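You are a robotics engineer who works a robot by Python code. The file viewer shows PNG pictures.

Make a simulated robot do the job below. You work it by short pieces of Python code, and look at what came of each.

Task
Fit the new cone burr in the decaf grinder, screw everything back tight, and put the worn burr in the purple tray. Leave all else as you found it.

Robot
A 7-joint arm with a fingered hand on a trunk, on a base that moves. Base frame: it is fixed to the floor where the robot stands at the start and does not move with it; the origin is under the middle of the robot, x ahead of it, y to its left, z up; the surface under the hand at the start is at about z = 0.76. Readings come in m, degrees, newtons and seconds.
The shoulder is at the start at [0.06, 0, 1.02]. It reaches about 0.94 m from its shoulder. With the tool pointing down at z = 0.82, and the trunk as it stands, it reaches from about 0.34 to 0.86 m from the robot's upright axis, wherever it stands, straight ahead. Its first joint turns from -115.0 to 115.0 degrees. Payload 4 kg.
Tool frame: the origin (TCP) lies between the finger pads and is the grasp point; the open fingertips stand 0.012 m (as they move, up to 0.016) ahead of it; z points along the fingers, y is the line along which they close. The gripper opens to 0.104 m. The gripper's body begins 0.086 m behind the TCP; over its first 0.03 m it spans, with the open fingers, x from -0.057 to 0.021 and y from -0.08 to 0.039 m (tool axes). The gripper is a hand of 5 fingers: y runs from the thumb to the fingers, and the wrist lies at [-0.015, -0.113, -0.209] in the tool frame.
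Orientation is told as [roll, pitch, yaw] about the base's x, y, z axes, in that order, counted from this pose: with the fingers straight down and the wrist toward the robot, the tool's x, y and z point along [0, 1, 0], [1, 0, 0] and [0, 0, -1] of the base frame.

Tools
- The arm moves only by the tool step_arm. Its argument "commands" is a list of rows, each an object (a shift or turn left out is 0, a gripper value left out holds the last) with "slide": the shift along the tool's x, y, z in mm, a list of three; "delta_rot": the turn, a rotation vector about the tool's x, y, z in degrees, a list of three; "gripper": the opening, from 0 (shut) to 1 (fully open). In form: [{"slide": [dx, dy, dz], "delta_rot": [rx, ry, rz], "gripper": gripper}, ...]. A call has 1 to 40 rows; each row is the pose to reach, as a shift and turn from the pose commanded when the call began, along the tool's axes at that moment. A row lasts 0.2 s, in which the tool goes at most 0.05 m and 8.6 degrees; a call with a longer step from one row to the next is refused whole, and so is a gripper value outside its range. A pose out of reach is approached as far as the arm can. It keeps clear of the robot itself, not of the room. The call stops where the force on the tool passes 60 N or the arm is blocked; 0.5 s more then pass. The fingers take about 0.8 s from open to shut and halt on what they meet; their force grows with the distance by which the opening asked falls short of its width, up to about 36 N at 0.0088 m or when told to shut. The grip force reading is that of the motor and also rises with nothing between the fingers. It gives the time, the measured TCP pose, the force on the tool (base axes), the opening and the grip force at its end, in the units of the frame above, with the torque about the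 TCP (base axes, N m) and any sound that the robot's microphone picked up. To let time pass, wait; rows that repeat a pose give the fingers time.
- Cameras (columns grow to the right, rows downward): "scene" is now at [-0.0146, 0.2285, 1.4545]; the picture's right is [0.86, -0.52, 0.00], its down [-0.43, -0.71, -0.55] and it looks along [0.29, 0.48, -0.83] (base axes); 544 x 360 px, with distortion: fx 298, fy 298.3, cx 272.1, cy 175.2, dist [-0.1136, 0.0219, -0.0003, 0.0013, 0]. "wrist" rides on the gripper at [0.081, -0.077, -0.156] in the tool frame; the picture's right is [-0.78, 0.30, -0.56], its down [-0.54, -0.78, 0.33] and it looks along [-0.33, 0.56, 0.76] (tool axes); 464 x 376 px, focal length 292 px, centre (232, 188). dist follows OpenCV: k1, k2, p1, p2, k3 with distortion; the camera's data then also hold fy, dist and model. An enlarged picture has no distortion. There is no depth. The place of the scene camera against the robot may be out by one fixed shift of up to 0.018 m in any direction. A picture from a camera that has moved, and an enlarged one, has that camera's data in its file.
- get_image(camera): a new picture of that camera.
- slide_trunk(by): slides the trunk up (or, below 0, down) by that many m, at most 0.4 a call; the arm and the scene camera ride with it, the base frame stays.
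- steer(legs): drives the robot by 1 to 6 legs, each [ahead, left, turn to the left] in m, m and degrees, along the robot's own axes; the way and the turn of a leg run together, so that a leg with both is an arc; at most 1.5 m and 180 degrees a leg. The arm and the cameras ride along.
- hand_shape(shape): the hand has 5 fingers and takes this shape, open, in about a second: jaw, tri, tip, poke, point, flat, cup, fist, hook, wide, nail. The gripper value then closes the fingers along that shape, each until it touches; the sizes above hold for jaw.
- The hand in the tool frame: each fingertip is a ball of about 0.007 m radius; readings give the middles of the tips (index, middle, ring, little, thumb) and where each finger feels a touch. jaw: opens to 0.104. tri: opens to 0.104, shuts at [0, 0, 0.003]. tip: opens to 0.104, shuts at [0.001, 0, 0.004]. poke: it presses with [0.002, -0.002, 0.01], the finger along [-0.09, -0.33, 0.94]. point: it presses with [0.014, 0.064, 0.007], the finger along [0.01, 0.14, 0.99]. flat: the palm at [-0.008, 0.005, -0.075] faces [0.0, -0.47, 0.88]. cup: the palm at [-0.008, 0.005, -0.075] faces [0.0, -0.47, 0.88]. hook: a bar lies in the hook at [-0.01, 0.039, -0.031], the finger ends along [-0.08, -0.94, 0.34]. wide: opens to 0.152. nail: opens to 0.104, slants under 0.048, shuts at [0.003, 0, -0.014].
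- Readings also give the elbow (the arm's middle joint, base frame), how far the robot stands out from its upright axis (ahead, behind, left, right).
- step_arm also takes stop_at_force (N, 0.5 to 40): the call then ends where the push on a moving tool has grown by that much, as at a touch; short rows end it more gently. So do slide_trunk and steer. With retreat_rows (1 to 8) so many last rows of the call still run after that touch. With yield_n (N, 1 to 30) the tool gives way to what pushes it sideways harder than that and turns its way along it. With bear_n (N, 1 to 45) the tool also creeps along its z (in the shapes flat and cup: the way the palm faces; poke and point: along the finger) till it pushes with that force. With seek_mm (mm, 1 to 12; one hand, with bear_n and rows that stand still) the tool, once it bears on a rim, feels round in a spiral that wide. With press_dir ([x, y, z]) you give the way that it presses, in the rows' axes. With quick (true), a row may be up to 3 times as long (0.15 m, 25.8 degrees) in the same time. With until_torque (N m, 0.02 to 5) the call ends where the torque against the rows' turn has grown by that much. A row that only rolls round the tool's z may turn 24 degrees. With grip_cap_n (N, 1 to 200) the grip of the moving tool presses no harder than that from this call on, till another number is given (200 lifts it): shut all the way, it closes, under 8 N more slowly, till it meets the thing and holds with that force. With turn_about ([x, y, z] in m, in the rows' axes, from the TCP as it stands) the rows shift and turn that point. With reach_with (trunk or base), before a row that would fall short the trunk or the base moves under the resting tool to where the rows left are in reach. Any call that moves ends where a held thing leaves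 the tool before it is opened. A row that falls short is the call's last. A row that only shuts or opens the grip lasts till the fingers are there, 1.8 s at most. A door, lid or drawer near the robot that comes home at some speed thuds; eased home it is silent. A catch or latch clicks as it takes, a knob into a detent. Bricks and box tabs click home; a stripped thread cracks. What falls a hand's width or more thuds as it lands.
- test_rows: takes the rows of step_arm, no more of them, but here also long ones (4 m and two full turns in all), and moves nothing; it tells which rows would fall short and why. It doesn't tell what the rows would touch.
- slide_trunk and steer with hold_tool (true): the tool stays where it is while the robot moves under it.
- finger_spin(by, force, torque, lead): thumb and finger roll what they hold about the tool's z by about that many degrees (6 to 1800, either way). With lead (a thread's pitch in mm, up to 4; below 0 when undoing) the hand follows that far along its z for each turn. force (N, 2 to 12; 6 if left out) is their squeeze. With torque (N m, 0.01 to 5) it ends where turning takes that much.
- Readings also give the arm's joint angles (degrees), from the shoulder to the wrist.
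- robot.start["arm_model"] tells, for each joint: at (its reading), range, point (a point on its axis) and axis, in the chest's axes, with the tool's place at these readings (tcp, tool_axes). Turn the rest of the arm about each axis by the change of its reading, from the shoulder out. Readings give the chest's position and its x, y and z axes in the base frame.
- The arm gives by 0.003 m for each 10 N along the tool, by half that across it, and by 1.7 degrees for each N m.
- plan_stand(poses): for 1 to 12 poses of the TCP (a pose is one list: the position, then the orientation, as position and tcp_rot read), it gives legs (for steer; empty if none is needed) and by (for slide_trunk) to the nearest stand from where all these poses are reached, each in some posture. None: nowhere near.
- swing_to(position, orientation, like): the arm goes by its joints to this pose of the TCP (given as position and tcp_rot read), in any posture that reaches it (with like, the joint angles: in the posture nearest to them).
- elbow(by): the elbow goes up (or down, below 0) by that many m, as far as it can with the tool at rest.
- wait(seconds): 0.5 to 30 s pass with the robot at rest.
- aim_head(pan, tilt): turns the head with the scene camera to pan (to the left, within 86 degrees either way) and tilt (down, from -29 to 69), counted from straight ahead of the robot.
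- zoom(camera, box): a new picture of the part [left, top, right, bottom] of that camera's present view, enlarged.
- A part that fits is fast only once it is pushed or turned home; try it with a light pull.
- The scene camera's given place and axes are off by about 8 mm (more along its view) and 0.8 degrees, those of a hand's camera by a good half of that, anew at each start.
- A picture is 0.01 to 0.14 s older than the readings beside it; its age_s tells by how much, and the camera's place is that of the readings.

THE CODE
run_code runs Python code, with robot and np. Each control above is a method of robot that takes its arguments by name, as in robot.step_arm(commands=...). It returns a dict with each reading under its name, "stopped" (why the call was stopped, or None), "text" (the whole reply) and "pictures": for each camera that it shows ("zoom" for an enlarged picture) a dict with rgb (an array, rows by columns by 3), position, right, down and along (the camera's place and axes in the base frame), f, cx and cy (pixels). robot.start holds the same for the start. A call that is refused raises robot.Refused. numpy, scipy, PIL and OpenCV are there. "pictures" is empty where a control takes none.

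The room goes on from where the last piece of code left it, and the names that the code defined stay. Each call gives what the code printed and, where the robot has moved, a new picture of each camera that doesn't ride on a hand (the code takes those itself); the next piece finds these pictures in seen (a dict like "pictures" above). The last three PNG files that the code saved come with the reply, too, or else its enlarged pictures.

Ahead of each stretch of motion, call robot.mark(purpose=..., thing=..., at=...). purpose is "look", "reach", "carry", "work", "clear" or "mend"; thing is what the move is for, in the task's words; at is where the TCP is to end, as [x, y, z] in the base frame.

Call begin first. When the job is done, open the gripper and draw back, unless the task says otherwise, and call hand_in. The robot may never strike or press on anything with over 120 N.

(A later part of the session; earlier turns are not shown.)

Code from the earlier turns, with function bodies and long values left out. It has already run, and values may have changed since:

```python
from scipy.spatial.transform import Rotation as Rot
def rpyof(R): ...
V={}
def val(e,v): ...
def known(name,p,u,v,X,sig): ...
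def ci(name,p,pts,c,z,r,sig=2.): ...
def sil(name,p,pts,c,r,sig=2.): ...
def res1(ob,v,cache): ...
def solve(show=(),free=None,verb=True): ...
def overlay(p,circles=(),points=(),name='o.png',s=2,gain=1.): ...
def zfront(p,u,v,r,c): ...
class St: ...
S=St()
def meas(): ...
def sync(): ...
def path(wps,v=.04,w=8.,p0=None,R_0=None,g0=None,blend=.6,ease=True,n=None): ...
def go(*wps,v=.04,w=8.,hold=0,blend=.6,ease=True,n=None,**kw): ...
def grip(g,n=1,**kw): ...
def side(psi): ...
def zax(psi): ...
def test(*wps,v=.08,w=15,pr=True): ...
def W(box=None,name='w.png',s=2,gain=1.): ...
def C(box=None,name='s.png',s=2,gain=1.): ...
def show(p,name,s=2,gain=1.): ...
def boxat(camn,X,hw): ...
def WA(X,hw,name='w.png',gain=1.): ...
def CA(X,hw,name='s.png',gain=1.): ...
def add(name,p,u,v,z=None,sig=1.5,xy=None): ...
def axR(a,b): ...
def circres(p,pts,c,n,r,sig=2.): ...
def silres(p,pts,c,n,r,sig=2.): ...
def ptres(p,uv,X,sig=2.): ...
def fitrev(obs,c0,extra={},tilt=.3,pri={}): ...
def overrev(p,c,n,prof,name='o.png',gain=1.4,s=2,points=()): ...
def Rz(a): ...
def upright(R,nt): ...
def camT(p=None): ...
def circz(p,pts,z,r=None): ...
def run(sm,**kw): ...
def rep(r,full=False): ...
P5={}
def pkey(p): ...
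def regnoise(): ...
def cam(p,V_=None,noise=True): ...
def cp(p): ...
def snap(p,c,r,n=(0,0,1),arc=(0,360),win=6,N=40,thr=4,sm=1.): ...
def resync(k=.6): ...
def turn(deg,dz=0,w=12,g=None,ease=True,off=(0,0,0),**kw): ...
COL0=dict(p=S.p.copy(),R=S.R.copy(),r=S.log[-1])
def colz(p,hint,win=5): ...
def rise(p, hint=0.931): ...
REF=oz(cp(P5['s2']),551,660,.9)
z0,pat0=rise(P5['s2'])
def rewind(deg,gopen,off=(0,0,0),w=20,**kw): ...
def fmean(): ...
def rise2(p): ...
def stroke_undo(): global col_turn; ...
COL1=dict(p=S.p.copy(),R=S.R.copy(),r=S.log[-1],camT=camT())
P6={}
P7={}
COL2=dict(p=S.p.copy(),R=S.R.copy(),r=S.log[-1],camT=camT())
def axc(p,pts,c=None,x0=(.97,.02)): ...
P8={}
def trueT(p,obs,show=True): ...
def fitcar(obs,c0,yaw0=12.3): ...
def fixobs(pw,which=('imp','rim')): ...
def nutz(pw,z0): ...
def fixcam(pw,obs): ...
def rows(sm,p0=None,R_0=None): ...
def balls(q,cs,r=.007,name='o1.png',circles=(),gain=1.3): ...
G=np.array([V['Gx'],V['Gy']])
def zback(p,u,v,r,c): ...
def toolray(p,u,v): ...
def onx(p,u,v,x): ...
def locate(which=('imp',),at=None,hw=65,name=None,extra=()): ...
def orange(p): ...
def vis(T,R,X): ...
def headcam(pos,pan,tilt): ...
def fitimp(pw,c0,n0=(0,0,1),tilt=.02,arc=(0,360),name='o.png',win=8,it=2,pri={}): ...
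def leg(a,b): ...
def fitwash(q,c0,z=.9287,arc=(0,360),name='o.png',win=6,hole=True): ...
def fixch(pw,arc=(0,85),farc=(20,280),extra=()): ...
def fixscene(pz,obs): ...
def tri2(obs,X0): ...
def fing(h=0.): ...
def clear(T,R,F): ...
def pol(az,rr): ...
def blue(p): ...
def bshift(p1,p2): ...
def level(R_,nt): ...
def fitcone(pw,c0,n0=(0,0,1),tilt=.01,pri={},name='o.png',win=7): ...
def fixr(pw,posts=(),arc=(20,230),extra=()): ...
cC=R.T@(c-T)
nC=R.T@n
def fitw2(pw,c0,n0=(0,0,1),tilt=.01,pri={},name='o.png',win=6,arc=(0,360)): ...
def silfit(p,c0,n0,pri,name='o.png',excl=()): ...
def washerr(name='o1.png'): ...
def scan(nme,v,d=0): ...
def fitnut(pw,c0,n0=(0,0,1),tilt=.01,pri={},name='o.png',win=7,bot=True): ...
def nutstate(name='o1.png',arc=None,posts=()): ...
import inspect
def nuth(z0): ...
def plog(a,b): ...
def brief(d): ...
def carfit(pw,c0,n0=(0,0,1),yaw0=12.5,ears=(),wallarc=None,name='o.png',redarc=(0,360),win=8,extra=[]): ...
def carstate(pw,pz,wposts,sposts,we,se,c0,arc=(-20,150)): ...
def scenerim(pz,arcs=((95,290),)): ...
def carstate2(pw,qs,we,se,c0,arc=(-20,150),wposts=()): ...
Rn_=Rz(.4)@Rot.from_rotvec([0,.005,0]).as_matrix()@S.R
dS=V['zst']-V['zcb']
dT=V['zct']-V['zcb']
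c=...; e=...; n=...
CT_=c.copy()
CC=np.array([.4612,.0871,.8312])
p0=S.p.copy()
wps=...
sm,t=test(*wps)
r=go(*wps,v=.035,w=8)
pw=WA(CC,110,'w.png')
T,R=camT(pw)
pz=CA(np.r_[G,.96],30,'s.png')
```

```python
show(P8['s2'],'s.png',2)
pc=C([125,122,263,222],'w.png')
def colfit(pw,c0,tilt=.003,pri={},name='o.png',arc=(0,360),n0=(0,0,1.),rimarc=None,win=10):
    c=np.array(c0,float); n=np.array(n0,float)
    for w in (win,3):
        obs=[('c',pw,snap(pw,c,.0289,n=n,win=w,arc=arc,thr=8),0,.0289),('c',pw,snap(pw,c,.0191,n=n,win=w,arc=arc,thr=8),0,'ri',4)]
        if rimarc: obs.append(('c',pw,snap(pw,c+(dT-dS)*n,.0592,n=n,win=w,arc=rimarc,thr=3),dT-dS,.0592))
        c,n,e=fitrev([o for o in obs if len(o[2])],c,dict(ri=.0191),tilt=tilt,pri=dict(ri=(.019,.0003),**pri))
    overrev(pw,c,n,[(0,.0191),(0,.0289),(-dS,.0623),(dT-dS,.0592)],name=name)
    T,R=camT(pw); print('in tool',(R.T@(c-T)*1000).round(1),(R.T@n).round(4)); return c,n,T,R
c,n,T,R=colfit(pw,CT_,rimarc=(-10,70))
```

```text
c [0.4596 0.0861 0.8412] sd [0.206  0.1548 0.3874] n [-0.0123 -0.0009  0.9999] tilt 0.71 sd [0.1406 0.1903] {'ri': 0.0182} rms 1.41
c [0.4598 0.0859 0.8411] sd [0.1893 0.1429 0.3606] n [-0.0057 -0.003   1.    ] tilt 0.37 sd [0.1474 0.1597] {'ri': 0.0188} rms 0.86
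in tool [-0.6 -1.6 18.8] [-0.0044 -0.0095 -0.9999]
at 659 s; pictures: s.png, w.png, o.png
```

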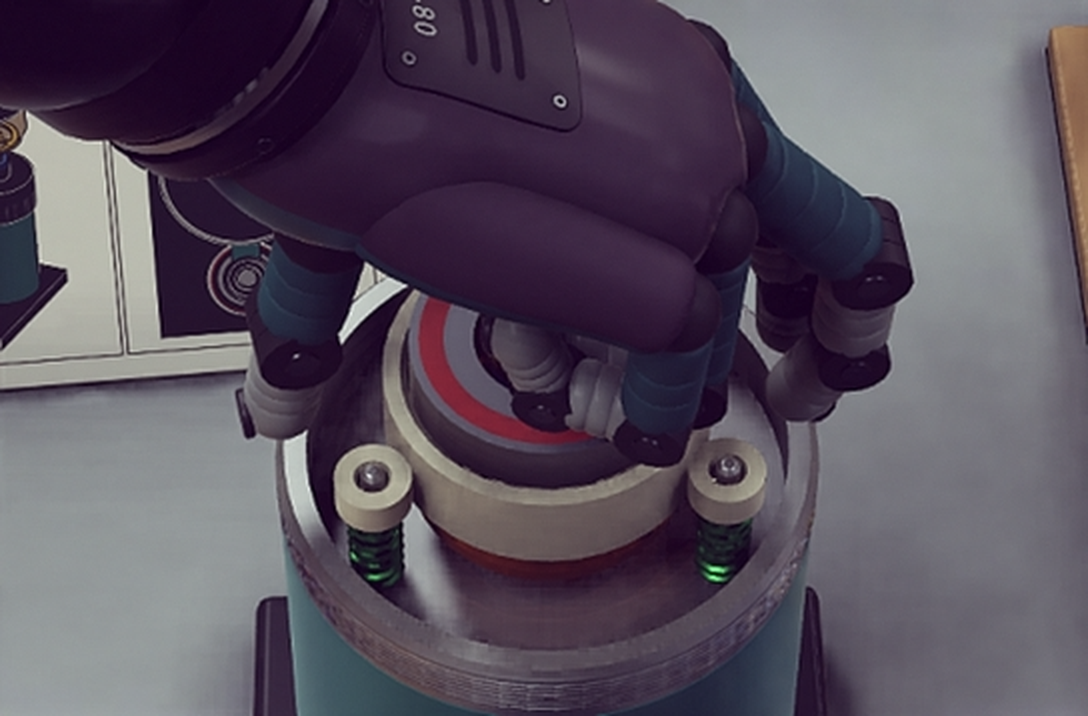

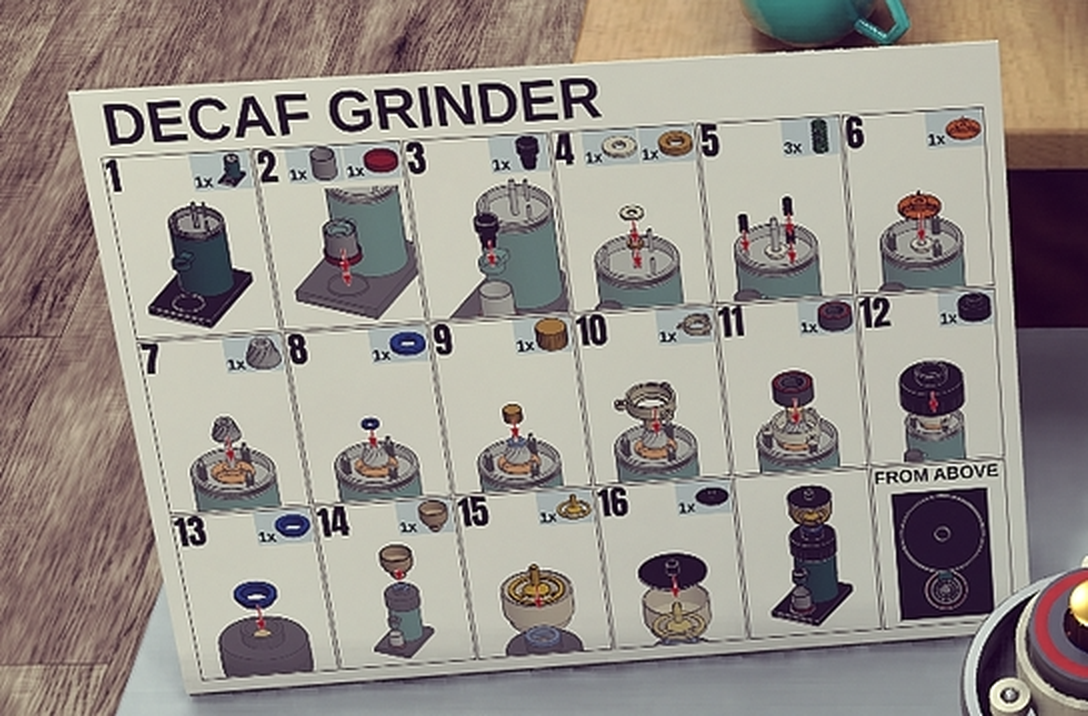

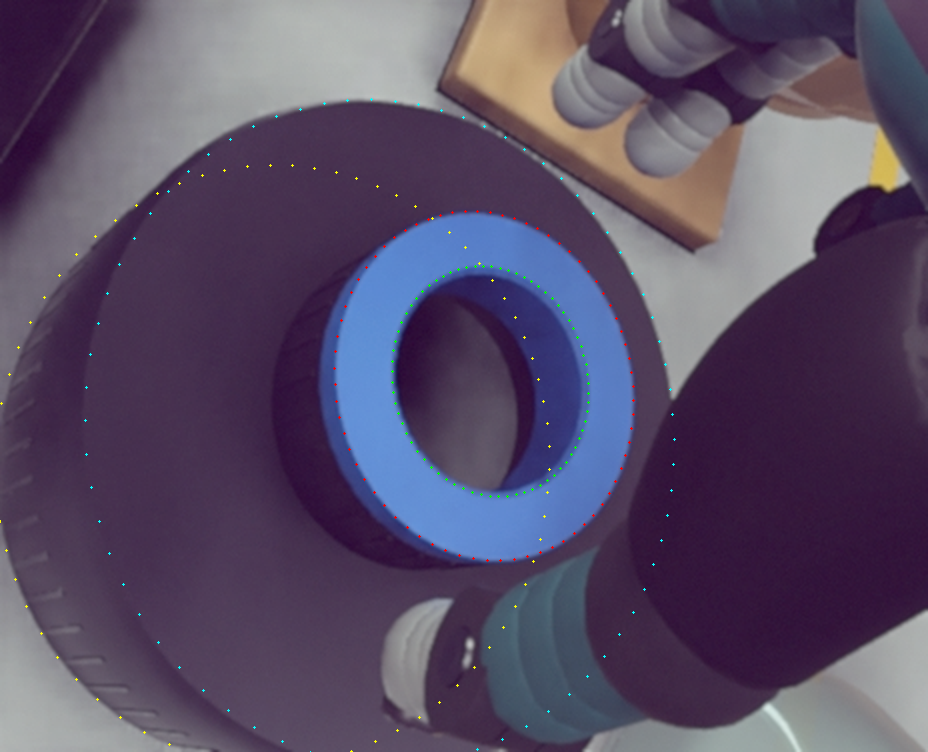

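```python
p1=S.p+S.R@[-.0004,-.001,.028]
r=go((p1,None,.70),v=.012); assert not r['stopped']
r=grip(0,grip_cap_n=200)
pw=WA(CC,120,None); c,n,T,R=colfit(pw,np.r_[CT_[:2],.84],arc=(-20,200),rimarc=(10,70),name='w.png')
robot.mark(purpose='carry',thing='collar',at=[.509,.2542,1.006])
r=go((S.p+[0,0,.03],),v=.012); print(r['fingertips'])
T0,R0_=camT(); pw=WA(T0,120,None); c,n,T,R=colfit(pw,T0+R0_@R.T@(c-T),arc=(-20,200),rimarc=(10,70),tilt=.05)
```

```text
clock 660.3 | posit [0.4604, 0.0872, 0.8305] | tcp_r [-0.1, 0.0, 10.3] | force [0.4, -0.4, 0.1] | momen [0.0, -0.02, -0.02] | openi 0.0732 | gripp 0.0 | joint [28.4, 66.6, 38.0, 124.7, 23.3, -44.2, -54.0]
    joints allow a turn about the tool's z of: [340.0, -230.0]
    stops so far: 1
clock 662.8 | posit [0.4603, 0.0876, 0.8309] | tcp_r [-0.2, 0.0, 10.3] | force [0.2, -1.2, 0.8] | momen [0.02, 0.05, -0.02] | openi 0.0406 | gripp 36.0 | joint [28.2, 66.5, 38.1, 124.7, 23.5, -44.3, -54.0]
    mean force: [-0.01, -0.25, 0.15]
    touch: [[0.0083, 0.0276, 0.0045], [-0.0076, 0.0266, 0.0039], -, -, [-0.0005, -0.0292, 0.0027]]
    joints allow a turn about the tool's z of: [340.0, -230.0]
    stops so far: 1
c [0.4608 0.0882 0.8392] sd [0.5495 0.2292 0.9224] n [-0.0226 -0.0006  0.9997] tilt 1.29 sd [0.15   0.3097] {'ri': 0.0184} rms 2.7
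c [0.4599 0.0885 0.8406] sd [0.4115 0.1636 0.6621] n [-0.004  -0.0051  1.    ] tilt 0.37 sd [0.1722 0.175 ] {'ri': 0.0189} rms 0.7
in tool [ 0.8 -0.  -8.9] [-0.0053 -0.0072 -1.    ]
clock 664.3 | posit [0.4612, 0.0873, 0.8599] | tcp_r [-0.2, 0.0, 10.3] | force [0.0, -0.4, -1.8] | momen [-0.02, -0.04, 0.0] | openi 0.0402 | gripp 35.8 | joint [28.6, 60.4, 39.6, 127.2, 27.3, -41.5, -54.2]
    touch: [[0.0078, 0.0277, 0.0044], [-0.0071, 0.0274, 0.0038], -, -, [0.0, -0.029, 0.0028]]
    joints allow a turn about the tool's z of: [340.0, -230.0]
    stops so far: 1
[[0.0097, 0.0315, 0.004], [-0.0092, 0.0312, 0.0044], [-0.0247, -0.0047, -0.0649], [-0.0373, -0.005, -0.0695], [0.0009, -0.0336, 0.003]]
c [0.4604 0.0869 0.8681] sd [0.5361 0.2344 0.9089] n [-0.0114 -0.0033  0.9999] tilt 0.68 sd [0.2759 0.2612] {'ri': 0.0182} rms 2.22
c [0.4595 0.0868 0.8695] sd [0.513  0.2066 0.8443] n [-0.0014 -0.0141  0.9999] tilt 0.81 sd [0.227  0.2483] {'ri': 0.0189} rms 0.55
in tool [ 1.  -0.2 -8.6] [-0.0168 -0.0048 -0.9998]
at 664 s; pictures: scene, w.png, o.png
```

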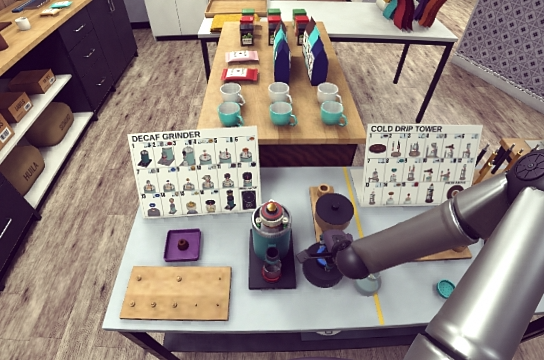

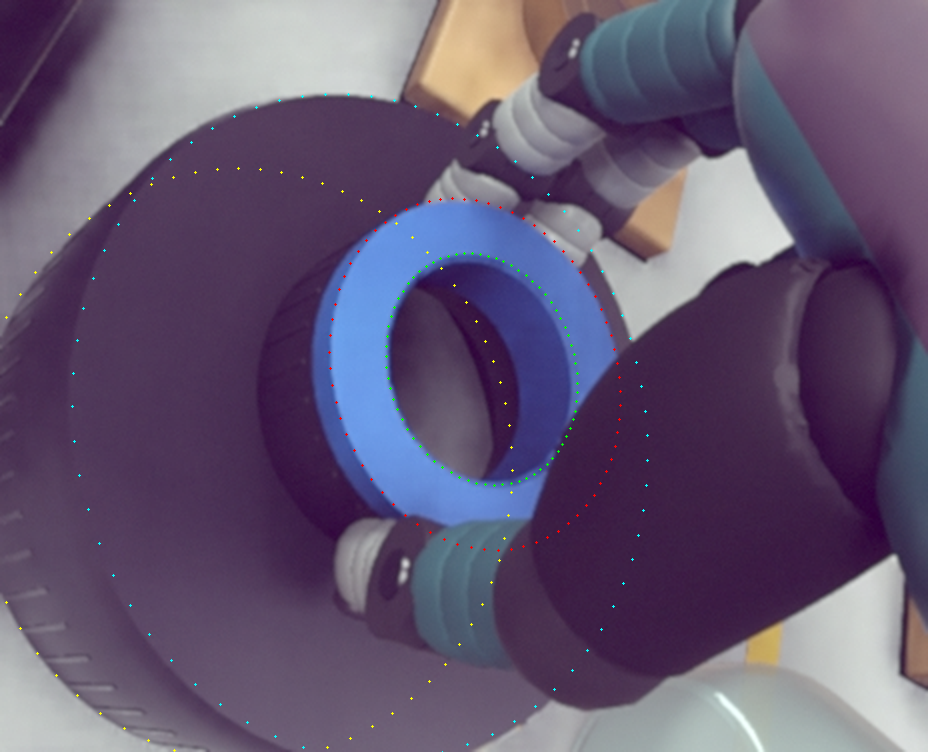

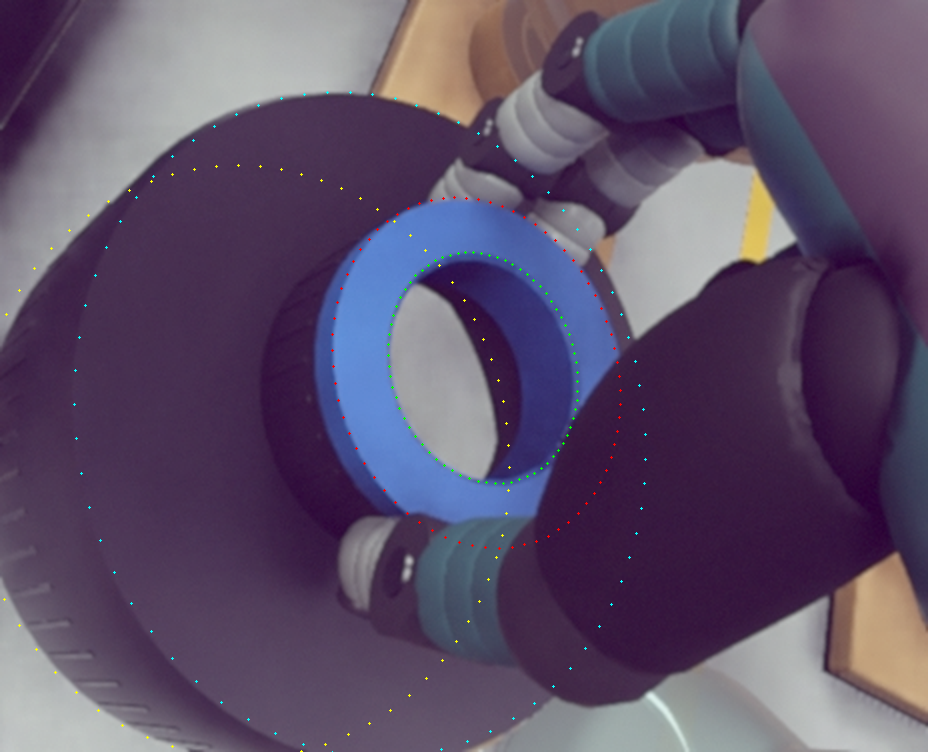

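```python
resync(.6)
YG=40
wps=[((.462,.089,1.03),[0,0,20]),((.472,.13,1.085),[0,0,28]),((.505,.24,1.09),[0,0,38]),((G[0],G[1],1.075),[0,0,YG])]
sm,t=test(*wps,((G[0],G[1],1.0),[0,0,YG])); assert 'every row' in t
r=go(*wps,v=.032,w=6); assert not r['stopped'] and 'out of reach' not in r['text']
T,R=camT(); print(T,rpyof(R),S.p)
pz=CA(np.r_[G,1.0],55,'s.png'); pw=W(None,'w.png')
```

```text
resync d(mm) [ 0.2464  0.0199 -2.8082] rot [-0.19 -0.01  0.16]
6 every row is in reach

clock 668.3 | posit [0.5086, 0.2545, 1.0739] | tcp_r [0.0, -0.3, 40.0] | force [-0.4, -0.4, -2.0] | momen [0.0, 0.03, -0.02] | openi 0.0401 | gripp 36.1 | joint [-16.8, 22.8, 8.7, 108.6, 26.0, 14.0, -39.2]
    touch: [[0.008, 0.0269, 0.0041], [-0.0079, 0.0274, 0.0037], -, -, [0.0004, -0.0289, 0.0034]]
    joints allow a turn about the tool's z of: [200.0, -180.0]
    stops so far: 1
[0.5072 0.2531 1.0733] [-0.1131 -0.1813 39.9104] [0.509  0.2542 1.075 ]
at 668 s; pictures: scene, s.png, w.png
```

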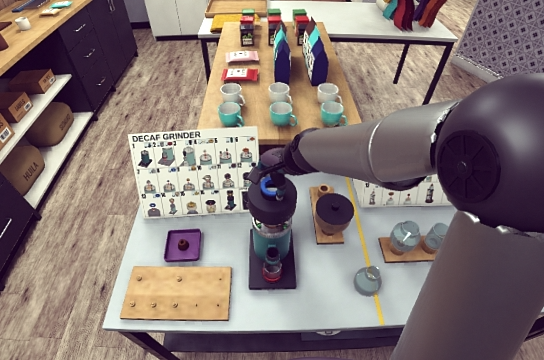

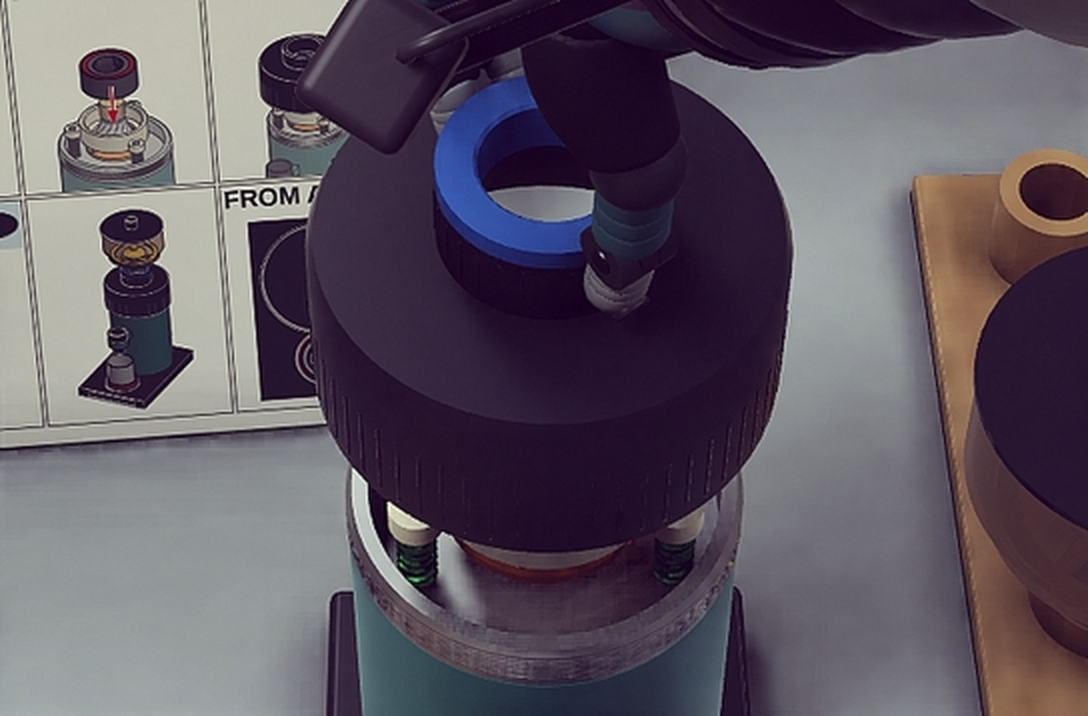

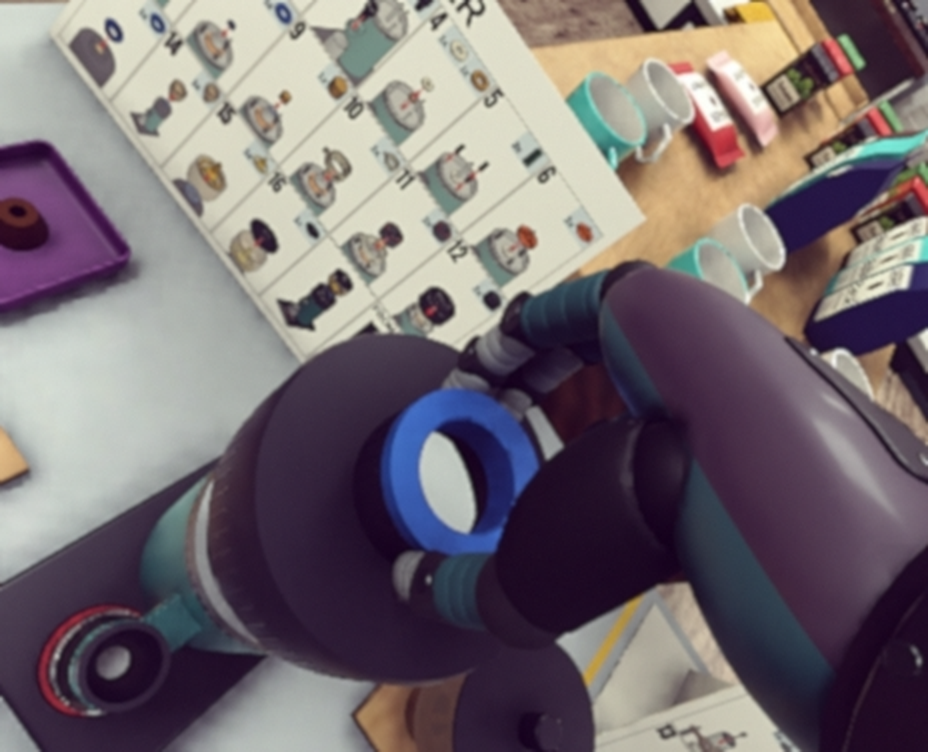

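```python
def colstate(c0,hw=55,rim=((120,260),),name='o.png',wq=None):
    pz=CA(np.r_[G,c0[2]-.06],hw,None); qs=scenerim(pz,rim) if rim else pz
    T,R=camT(); pw=WA(T,125,None); T,R=camT(pw)
    az=np.degrees(np.arctan2(*(np.array(pw['position'])[:2]-c0[:2])[::-1]))
    c=np.array(c0); n=np.array([0,0,1.]); 
    # wrist: pose in the tool
    cw,nw,_,_=colfit(pw,T+R@cC,arc=(az-160,az+55),rimarc=(az-135,az-70),tilt=.05,name='w.png',n0=R@nC)
    c=cw.copy()
    for w in (6,3):
        obs=[('c',qs,snap(qs,c,.0289,n=n,win=w,arc=(60,200),thr=8,N=24),0,.0289),
             ('c',qs,snap(qs,c-dS*n,.0623,n=n,win=w,arc=(130,250),thr=3,N=30),-dS,.0623),
             ('c',qs,snap(qs,c+(dT-dS)*n,.0592,n=n,win=w,arc=(130,250),thr=2,N=24),dT-dS,.0592),
             ('c',qs,snap(qs,c+(dT-dS)*n,.0592,n=n,win=w,arc=(-70,-35),thr=3,N=10),dT-dS,.0592),
             ('c',qs,snap(qs,c+(dT-dS)*n,.0592,n=n,win=w,arc=(70,95),thr=3,N=8),dT-dS,.0592)]
        c,n,_=fitrev([o for o in obs if len(o[2])],c,tilt=.03,pri={'z':(cw[2],.001)})
    overrev(qs,c,n,[(0,.0191),(0,.0289),(-dS,.0623),(dT-dS,.0592)],name=name)
    print('bottom - G: scene',((c-dS*n-np.r_[G,.9404])*1000).round(1),'wrist',((cw-dS*nw-np.r_[G,.9404])*1000).round(1)); return c,n,cw,nw
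cC=np.array([.0008,-.0002,-.0087]); nC=np.array([0,0,-1.])
c,n,cw,nw=colstate(T+R@cC)
```

```text
scene shift [-0.4746 -0.3418 -0.2818] 0.26
c [0.5061 0.2538 1.0819] sd [0.6109 0.1425 0.9845] n [ 0.0052 -0.019   0.9998] tilt 1.13 sd [0.308  0.2771] {'ri': 0.0183} rms 2.57
c [0.505  0.2533 1.0838] sd [0.5695 0.1388 0.8916] n [ 0.0205 -0.0191  0.9996] tilt 1.6 sd [0.247  0.2458] {'ri': 0.019} rms 0.65
in tool [  1.5  -1.5 -10.5] [-0.0297  0.0066 -0.9995]
c [0.5039 0.2527 1.0856] sd [0.5043 0.1689 0.6987] n [-0.0175 -0.0128  0.9998] tilt 1.24 sd [0.1994 0.1611] {} rms 1.05
c [0.5042 0.2527 1.0852] sd [0.4766 0.1637 0.6555] n [-0.0171 -0.0129  0.9998] tilt 1.23 sd [0.1936 0.1574] {} rms 0.48
bottom - G: scene [-3.4 -0.5 66.3] wrist [-5.6  0.7 64.9]
at 668 s; pictures: w.png, o.png
```

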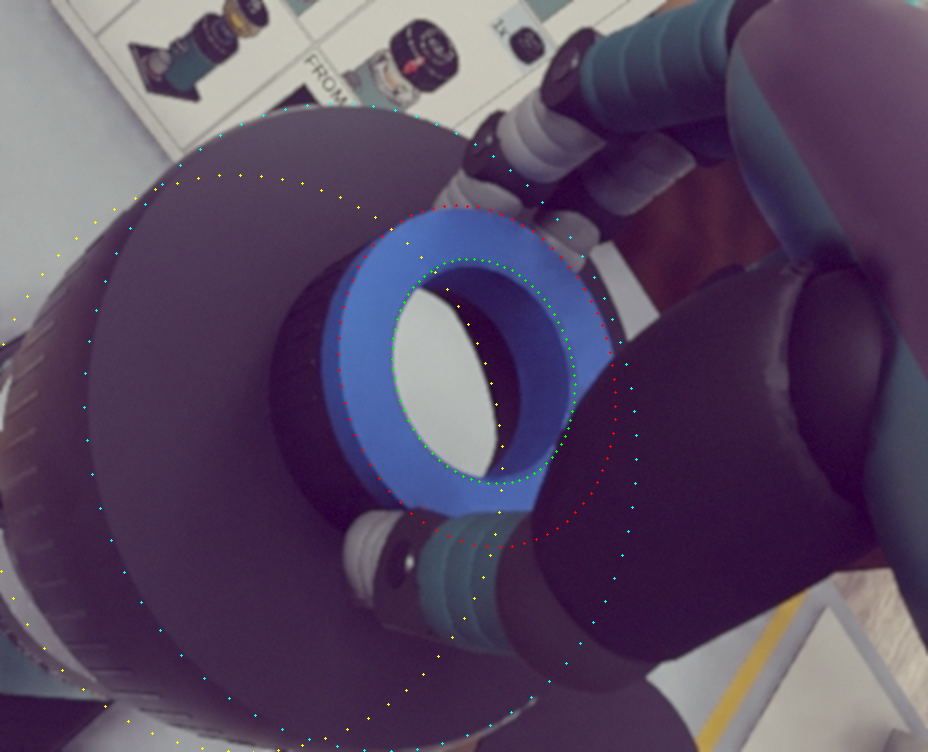

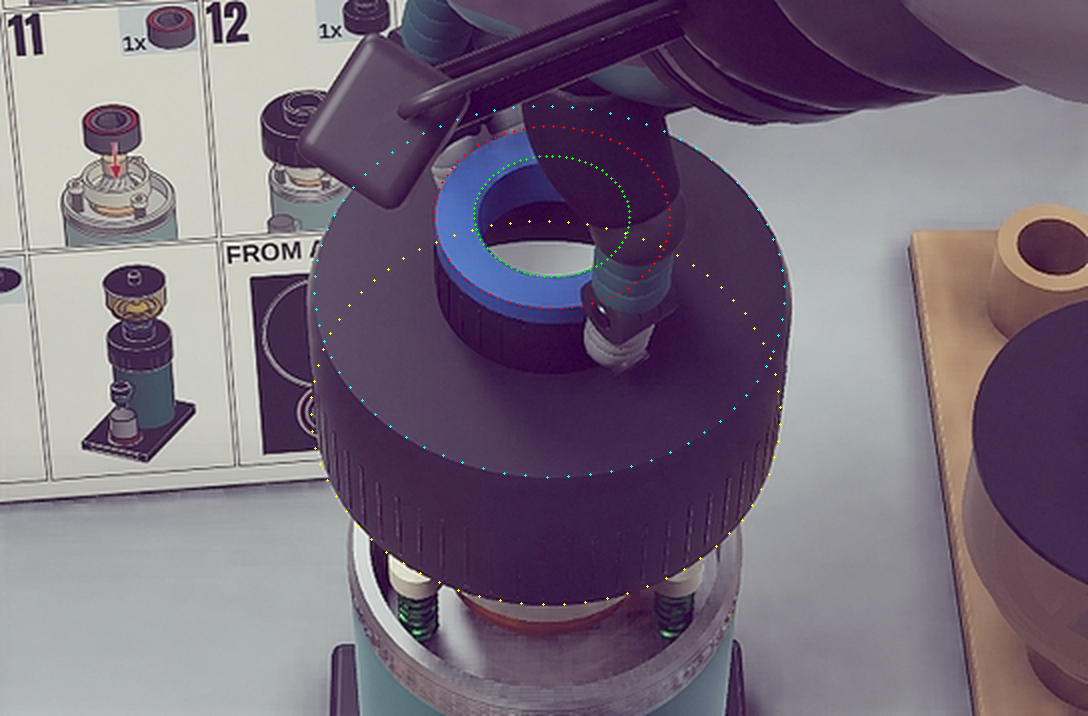

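```python
def colscene(qs,c0,zsd=.001,name=None,n0=(0,0,1.)):
    c=np.array(c0,float); n=np.array(n0,float)
    for w in (7,3):
        obs=[('c',qs,snap(qs,c,.0289,n=n,win=w,arc=(60,200),thr=8,N=24),0,.0289),
             ('c',qs,snap(qs,c-dS*n,.0623,n=n,win=w,arc=(130,250),thr=3,N=30),-dS,.0623),
             ('c',qs,snap(qs,c+(dT-dS)*n,.0592,n=n,win=w,arc=(130,250),thr=2,N=24),dT-dS,.0592),
             ('c',qs,snap(qs,c+(dT-dS)*n,.0592,n=n,win=w,arc=(-70,-35),thr=3,N=10),dT-dS,.0592),
             ('c',qs,snap(qs,c+(dT-dS)*n,.0592,n=n,win=w,arc=(70,95),thr=3,N=8),dT-dS,.0592)]
        c,n,_=fitrev([o for o in obs if len(o[2])],c,tilt=.03,pri={'z':(c0[2],zsd)})
    if name: overrev(qs,c,n,[(0,.0191),(0,.0289),(-dS,.0623),(dT-dS,.0592)],name=name)
    print('   bottom-G',((c-dS*n-np.r_[G,.9404])*1000).round(1)); return c,n
for nm,p,z in (('P5 s',P5['s'],1.008),('P5 s5',P5['s5'],1.011),('P5 s7',P5['s7'],1.012),('P6 s',P6['s'],1.0165),('P6 s2',P6['s2'],1.0165)):
    print(nm); 
    try: colscene(p,np.r_[G,z],.0003,name='s.png' if nm=='P6 s' else 'w.png' if nm=='P5 s' else None)
    except Exception as e: print(e)
pz=CA(np.r_[G,1.02],55,None); qs=scenerim(pz,((120,260),)); print('now'); colscene(qs,[.507,.253,1.0823],.0003,name='o.png')
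```

```text
P5 s
c [0.5092 0.255  1.0082] sd [0.2762 0.2405 0.3266] n [-0.0119  0.0057  0.9999] tilt 0.76 sd [0.4067 0.3039] {} rms 0.9
c [0.5093 0.2549 1.0081] sd [0.2654 0.235  0.3046] n [-0.0095  0.0067  0.9999] tilt 0.66 sd [0.3817 0.2977] {} rms 0.47
   bottom-G [  1.    0.2 -10.8]
P5 s5
c [0.5084 0.2545 1.0113] sd [0.256  0.2122 0.3521] n [-0.012   0.0025  0.9999] tilt 0.7 sd [0.2902 0.2018] {} rms 1.94
c [0.5086 0.2544 1.0114] sd [0.2736 0.1874 0.3898] n [-0.0059 -0.0003  1.    ] tilt 0.34 sd [0.2722 0.1876] {} rms 0.75
   bottom-G [ 0.1  0.3 -7.5]
P5 s7
c [0.5086 0.2545 1.0125] sd [0.301  0.217  0.4323] n [-0.0103  0.001   0.9999] tilt 0.59 sd [0.2997 0.2013] {} rms 1.89
c [0.5088 0.2544 1.0124] sd [0.2752 0.2014 0.3906] n [-0.0083 -0.0014  1.    ] tilt 0.48 sd [0.275  0.1858] {} rms 0.8
   bottom-G [ 0.4  0.4 -6.5]
P6 s
c [0.5093 0.2553 1.0165] sd [0.3098 0.4731 0.2999] n [-0.0127 -0.0124  0.9998] tilt 1.02 sd [0.5768 0.3746] {} rms 1.3
c [0.5093 0.2559 1.0165] sd [0.3066 0.4372 0.2999] n [-0.013  -0.0019  0.9999] tilt 0.75 sd [0.5529 0.3682] {} rms 0.18
   bottom-G [ 1.3  1.9 -2.4]
P6 s2
c [0.509  0.2555 1.0167] sd [0.2888 0.3088 0.3211] n [-0.0201 -0.0093  0.9998] tilt 1.27 sd [0.4181 0.3116] {} rms 1.63
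c [0.5092 0.2558 1.0166] sd [0.2775 0.2794 0.3087] n [-0.0164 -0.002   0.9999] tilt 0.95 sd [0.3886 0.3006] {} rms 0.72
   bottom-G [ 1.5  1.8 -2.3]
scene shift [-0.4097 -0.3679 -0.0166] 0.17
now
c [0.5058 0.2531 1.0832] sd [0.3914 0.1532 0.5368] n [-0.0142 -0.009   0.9999] tilt 0.97 sd [0.2016 0.165 ] {} rms 1.24
c [0.5059 0.253  1.0831] sd [0.3568 0.1426 0.4854] n [-0.0144 -0.01    0.9998] tilt 1.01 sd [0.1943 0.1601] {} rms 0.64
   bottom-G [-1.9 -0.4 64.1]
at 668 s; pictures: w.png, s.png, o.png
```

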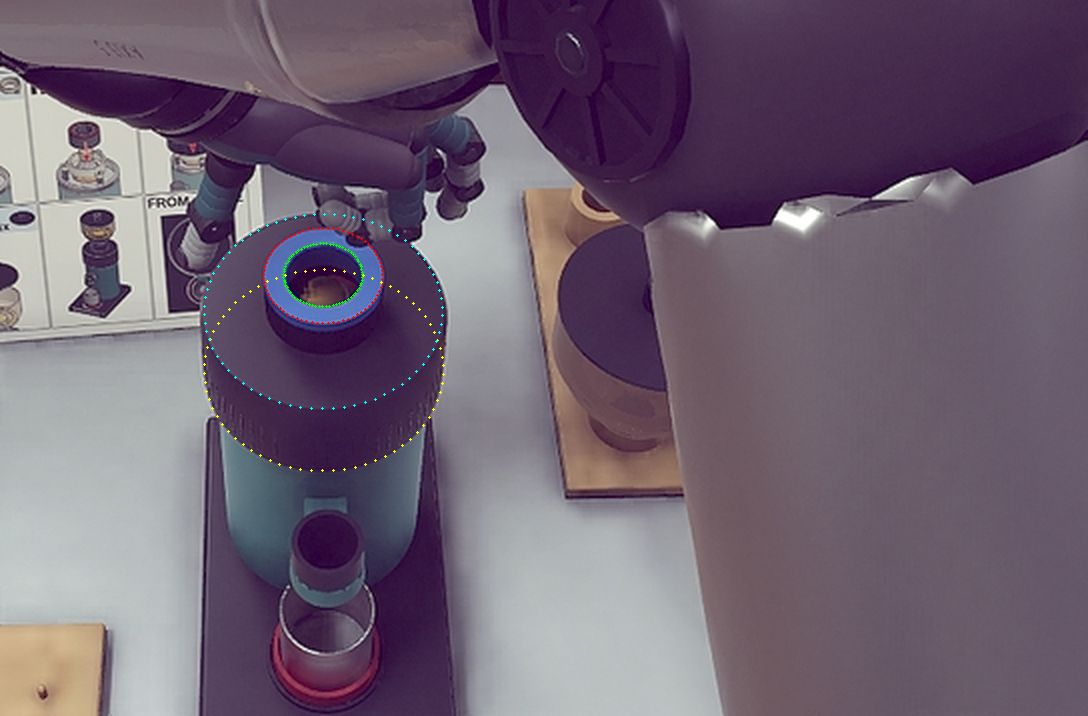

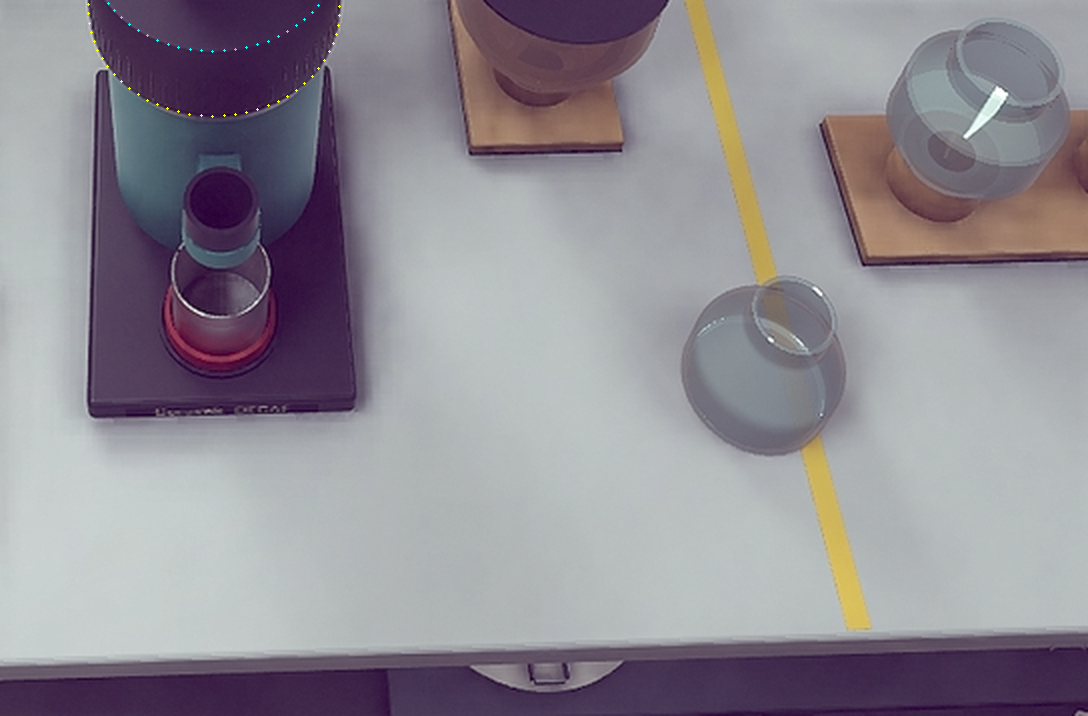

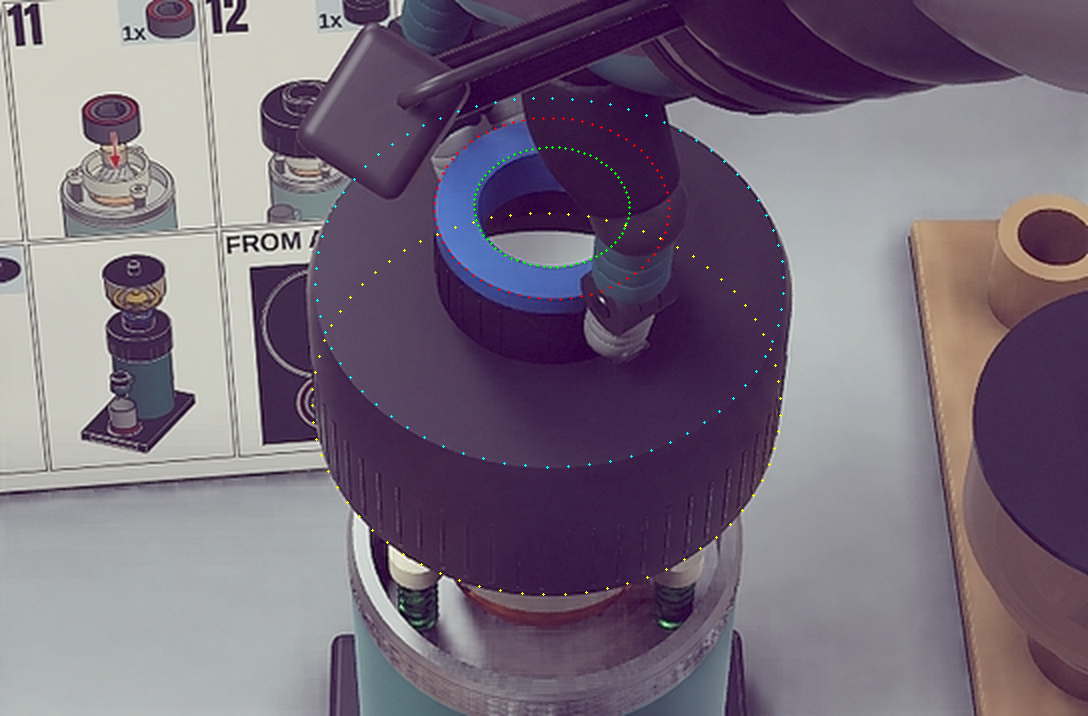

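```python
n=np.array([-.006,-.010,1]); Rn_=Rot.from_rotvec(np.cross(n,[0,0,1.])).as_matrix()@S.R
p1=S.p+[.0024,.0012,0]
r=go((p1-[0,0,.018],Rn_),(p1-[0,0,.0575],Rn_),v=.014,w=3); assert not r['stopped']
def bodyreg(hw=55,z=.95):
    return CA(np.r_[G,z],hw,None)
T,R=camT(); print(T,rpyof(R),S.p)
pz=bodyreg(); colscene(pz,T+R@cC,.0004,name='o.png')
pw=W(None,'w.png')
```

```text
clock 669.8 | posit [0.5113, 0.2561, 1.0168] | tcp_r [-0.3, 0.5, 40.0] | force [-1.1, -0.1, -2.0] | momen [-0.01, -0.03, 0.04] | openi 0.0402 | gripp 36.2 | joint [-13.3, 30.7, 13.6, 109.3, 26.5, 6.1, -42.3]
    touch: [[0.0074, 0.0272, 0.0037], [-0.0079, 0.0269, 0.0039], -, -, [-0.0002, -0.0281, 0.0032]]
    joints allow a turn about the tool's z of: [200.0, -190.0]
    stops so far: 1
[0.5099 0.256  1.0164] [-0.2727  0.5238 39.8884] [0.5114 0.2554 1.0175]
c [0.5085 0.2556 1.0267] sd [0.5774 0.1928 0.8856] n [-0.0048  0.0098  0.9999] tilt 0.62 sd [0.2415 0.1808] {} rms 1.55
c [0.5092 0.2554 1.0258] sd [0.3788 0.1596 0.5621] n [-0.0003  0.0089  1.    ] tilt 0.51 sd [0.2309 0.1745] {} rms 0.68
   bottom-G [0.2 0.6 6.9]
at 670 s; pictures: scene, o.png, w.png
```

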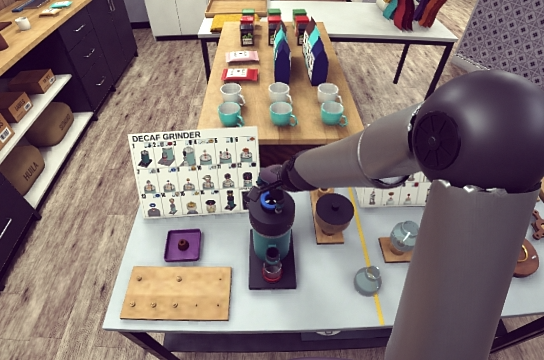

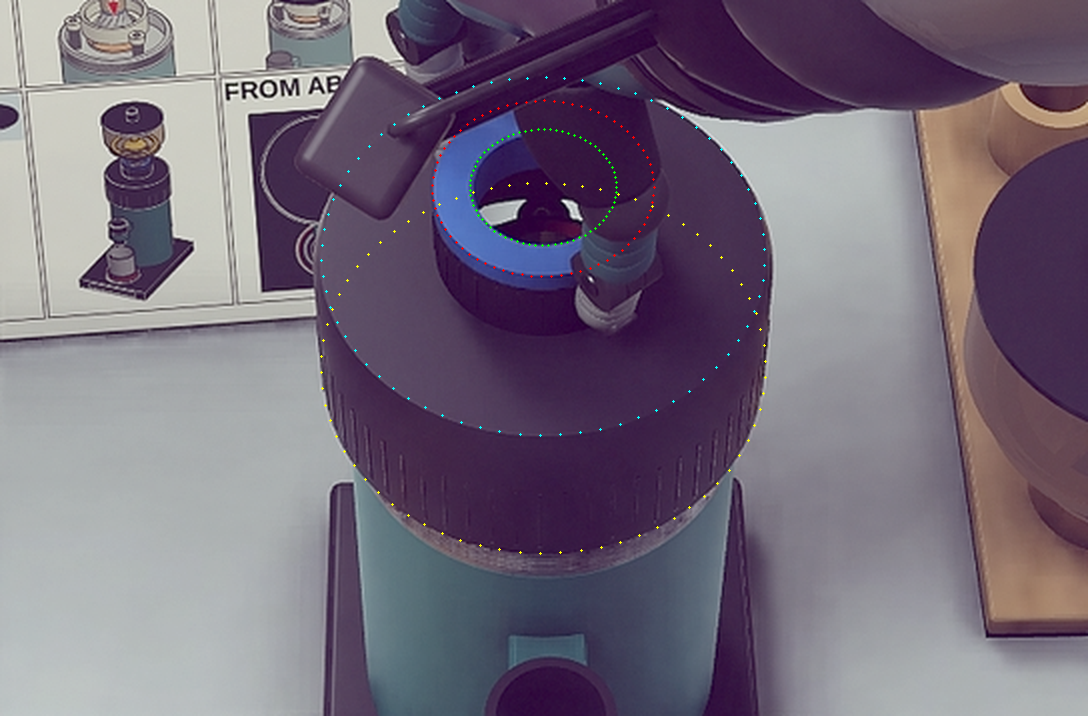

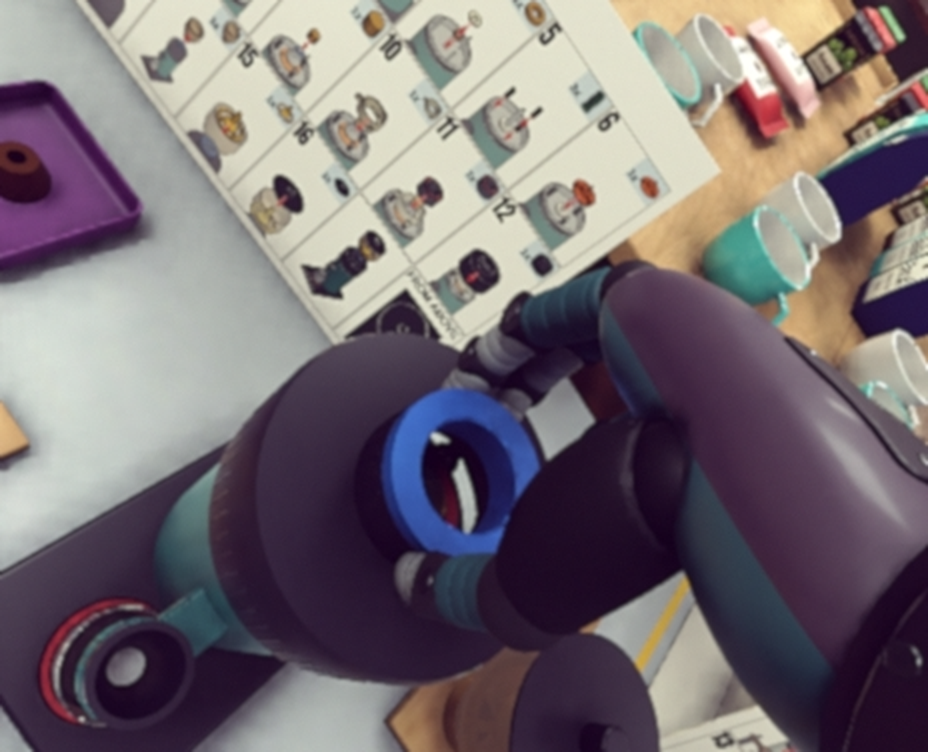

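```python
n=np.array([.006,.007,1]); Rn_=Rot.from_rotvec(np.cross(n,[0,0,1.])).as_matrix()@S.R
p1=S.p+[-.0004,-.0007,0]
r=run([(p1-[0,0,dz],Rn_,0) for dz in (.002,.005,.007,.009,.0105,.012,.0135,.015)],stop_at_force=5); print(r['stopped'])
T,R=camT(); print(T,rpyof(R),S.p)
pz=bodyreg(); colscene(pz,T+R@cC,.0004,name='o.png')
```

```text
clock 672.0 | posit [0.5096, 0.2554, 1.0088] | tcp_r [-0.3, -0.3, 40.0] | force [-1.9, -0.8, 0.1] | momen [0.02, -0.08, -0.08] | openi 0.0342 | gripp 35.6 | joint [-10.0, 32.3, 17.3, 110.1, 26.4, 3.1, -43.8]
    touch: [[0.008, 0.0261, 0.0048], [-0.0078, 0.0273, 0.0049], -, -, [-0.0005, -0.0296, 0.003]]
    joints allow a turn about the tool's z of: [210.0, -190.0]
    stops so far: 1
    stopped in row 8: the force on the tool changed by as much as was asked; the commanded pose now lies on the row's line, as far along as the tool got
stopped in row 8: the force on the tool changed by as much as was asked; the commanded pose now lies on the row's line, as far along as the tool got
[0.5098 0.2551 1.0067] [-0.1421 -0.3474 39.9009] [0.511  0.2547 1.0088]
c [0.508  0.2539 1.0165] sd [0.4884 0.1758 0.7498] n [-0.0023 -0.0037  1.    ] tilt 0.25 sd [0.235  0.1801] {} rms 1.49
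c [0.5081 0.2539 1.0164] sd [0.4452 0.1733 0.6779] n [-0.0012 -0.0032  1.    ] tilt 0.2 sd [0.235  0.1797] {} rms 0.86
   bottom-G [-0.8 -0.  -2.6]
at 672 s; pictures: scene, o.png
```

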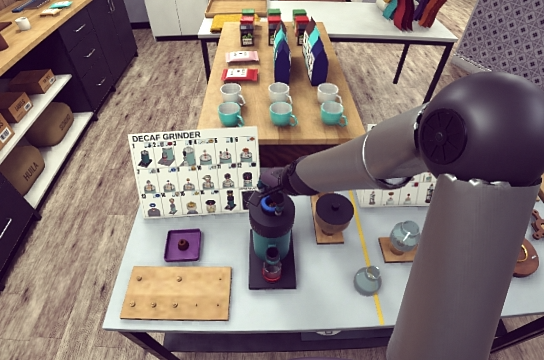

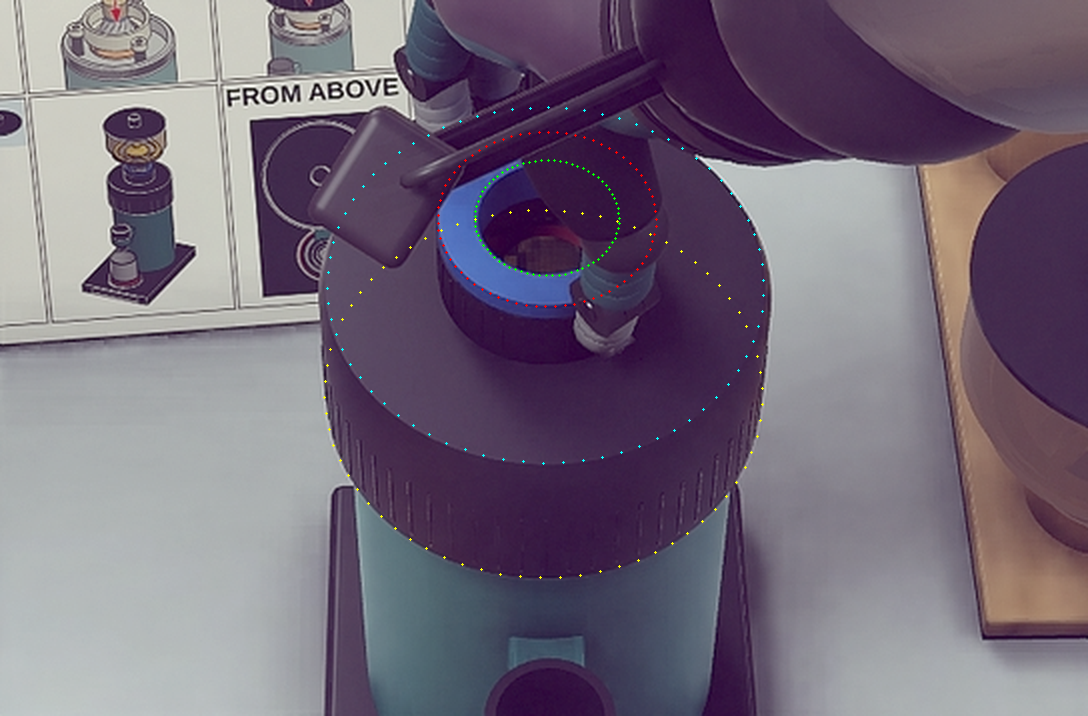

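```python
print(z0 if 'z0' in globals() else None, rise2.h, REF, pat0.shape)
for k in ('s2','s3','s4','s5','s6','s7'):
    p=P5[k]; rise2.h={'s2':.930,'s3':.930,'s4':.931,'s5':.9325,'s6':.9325,'s7':.934}[k]
    try: print(k,p['r']['clock'],p['f'],rise2(p))
    except Exception as e: print(k,e)
for k in ('s','s2'):
    rise2.h=.937
    try: print(k,P6[k]['f'],rise2(P6[k]))
    except Exception as e: print(k,e)
for i in range(3):
    rise2.h=.937; pz=CA(np.r_[G,.96],60,'s.png'); print('now',pz['f'],rise2(pz))
show(P5['s7'],'o.png',2); pw=WA(T,125,'w.png'); print(S.r['fingertips'])
```

```text
0.9308097529212133 0.9396902414301214 [0.441  0.2404 0.9   ] (50, 60)
s2 34.8 1333.8 0.045421372994663756
s3 37.0 1320.2 0.014726061702784676
s4 40.2 1320.2 0.8152012540012441
s5 51.3 1320.2 2.9818409674418023
s6 52.3 1320.2 2.834167713881177
s7 63.2 1320.2 3.7277983365833007
s 832.2 10.260799511711177
s2 842.9 11.33379856371182
now 1333.8 5.909043767393476
now 1333.8 6.269402380228921
now 1333.8 6.22606496941028
[[0.0084, 0.0281, 0.0042], [-0.0096, 0.0285, 0.0039], [-0.0249, -0.0043, -0.066], [-0.0364, -0.0044, -0.0716], [0.0, -0.0329, 0.0037]]
at 672 s; pictures: s.png, o.png, w.png
```

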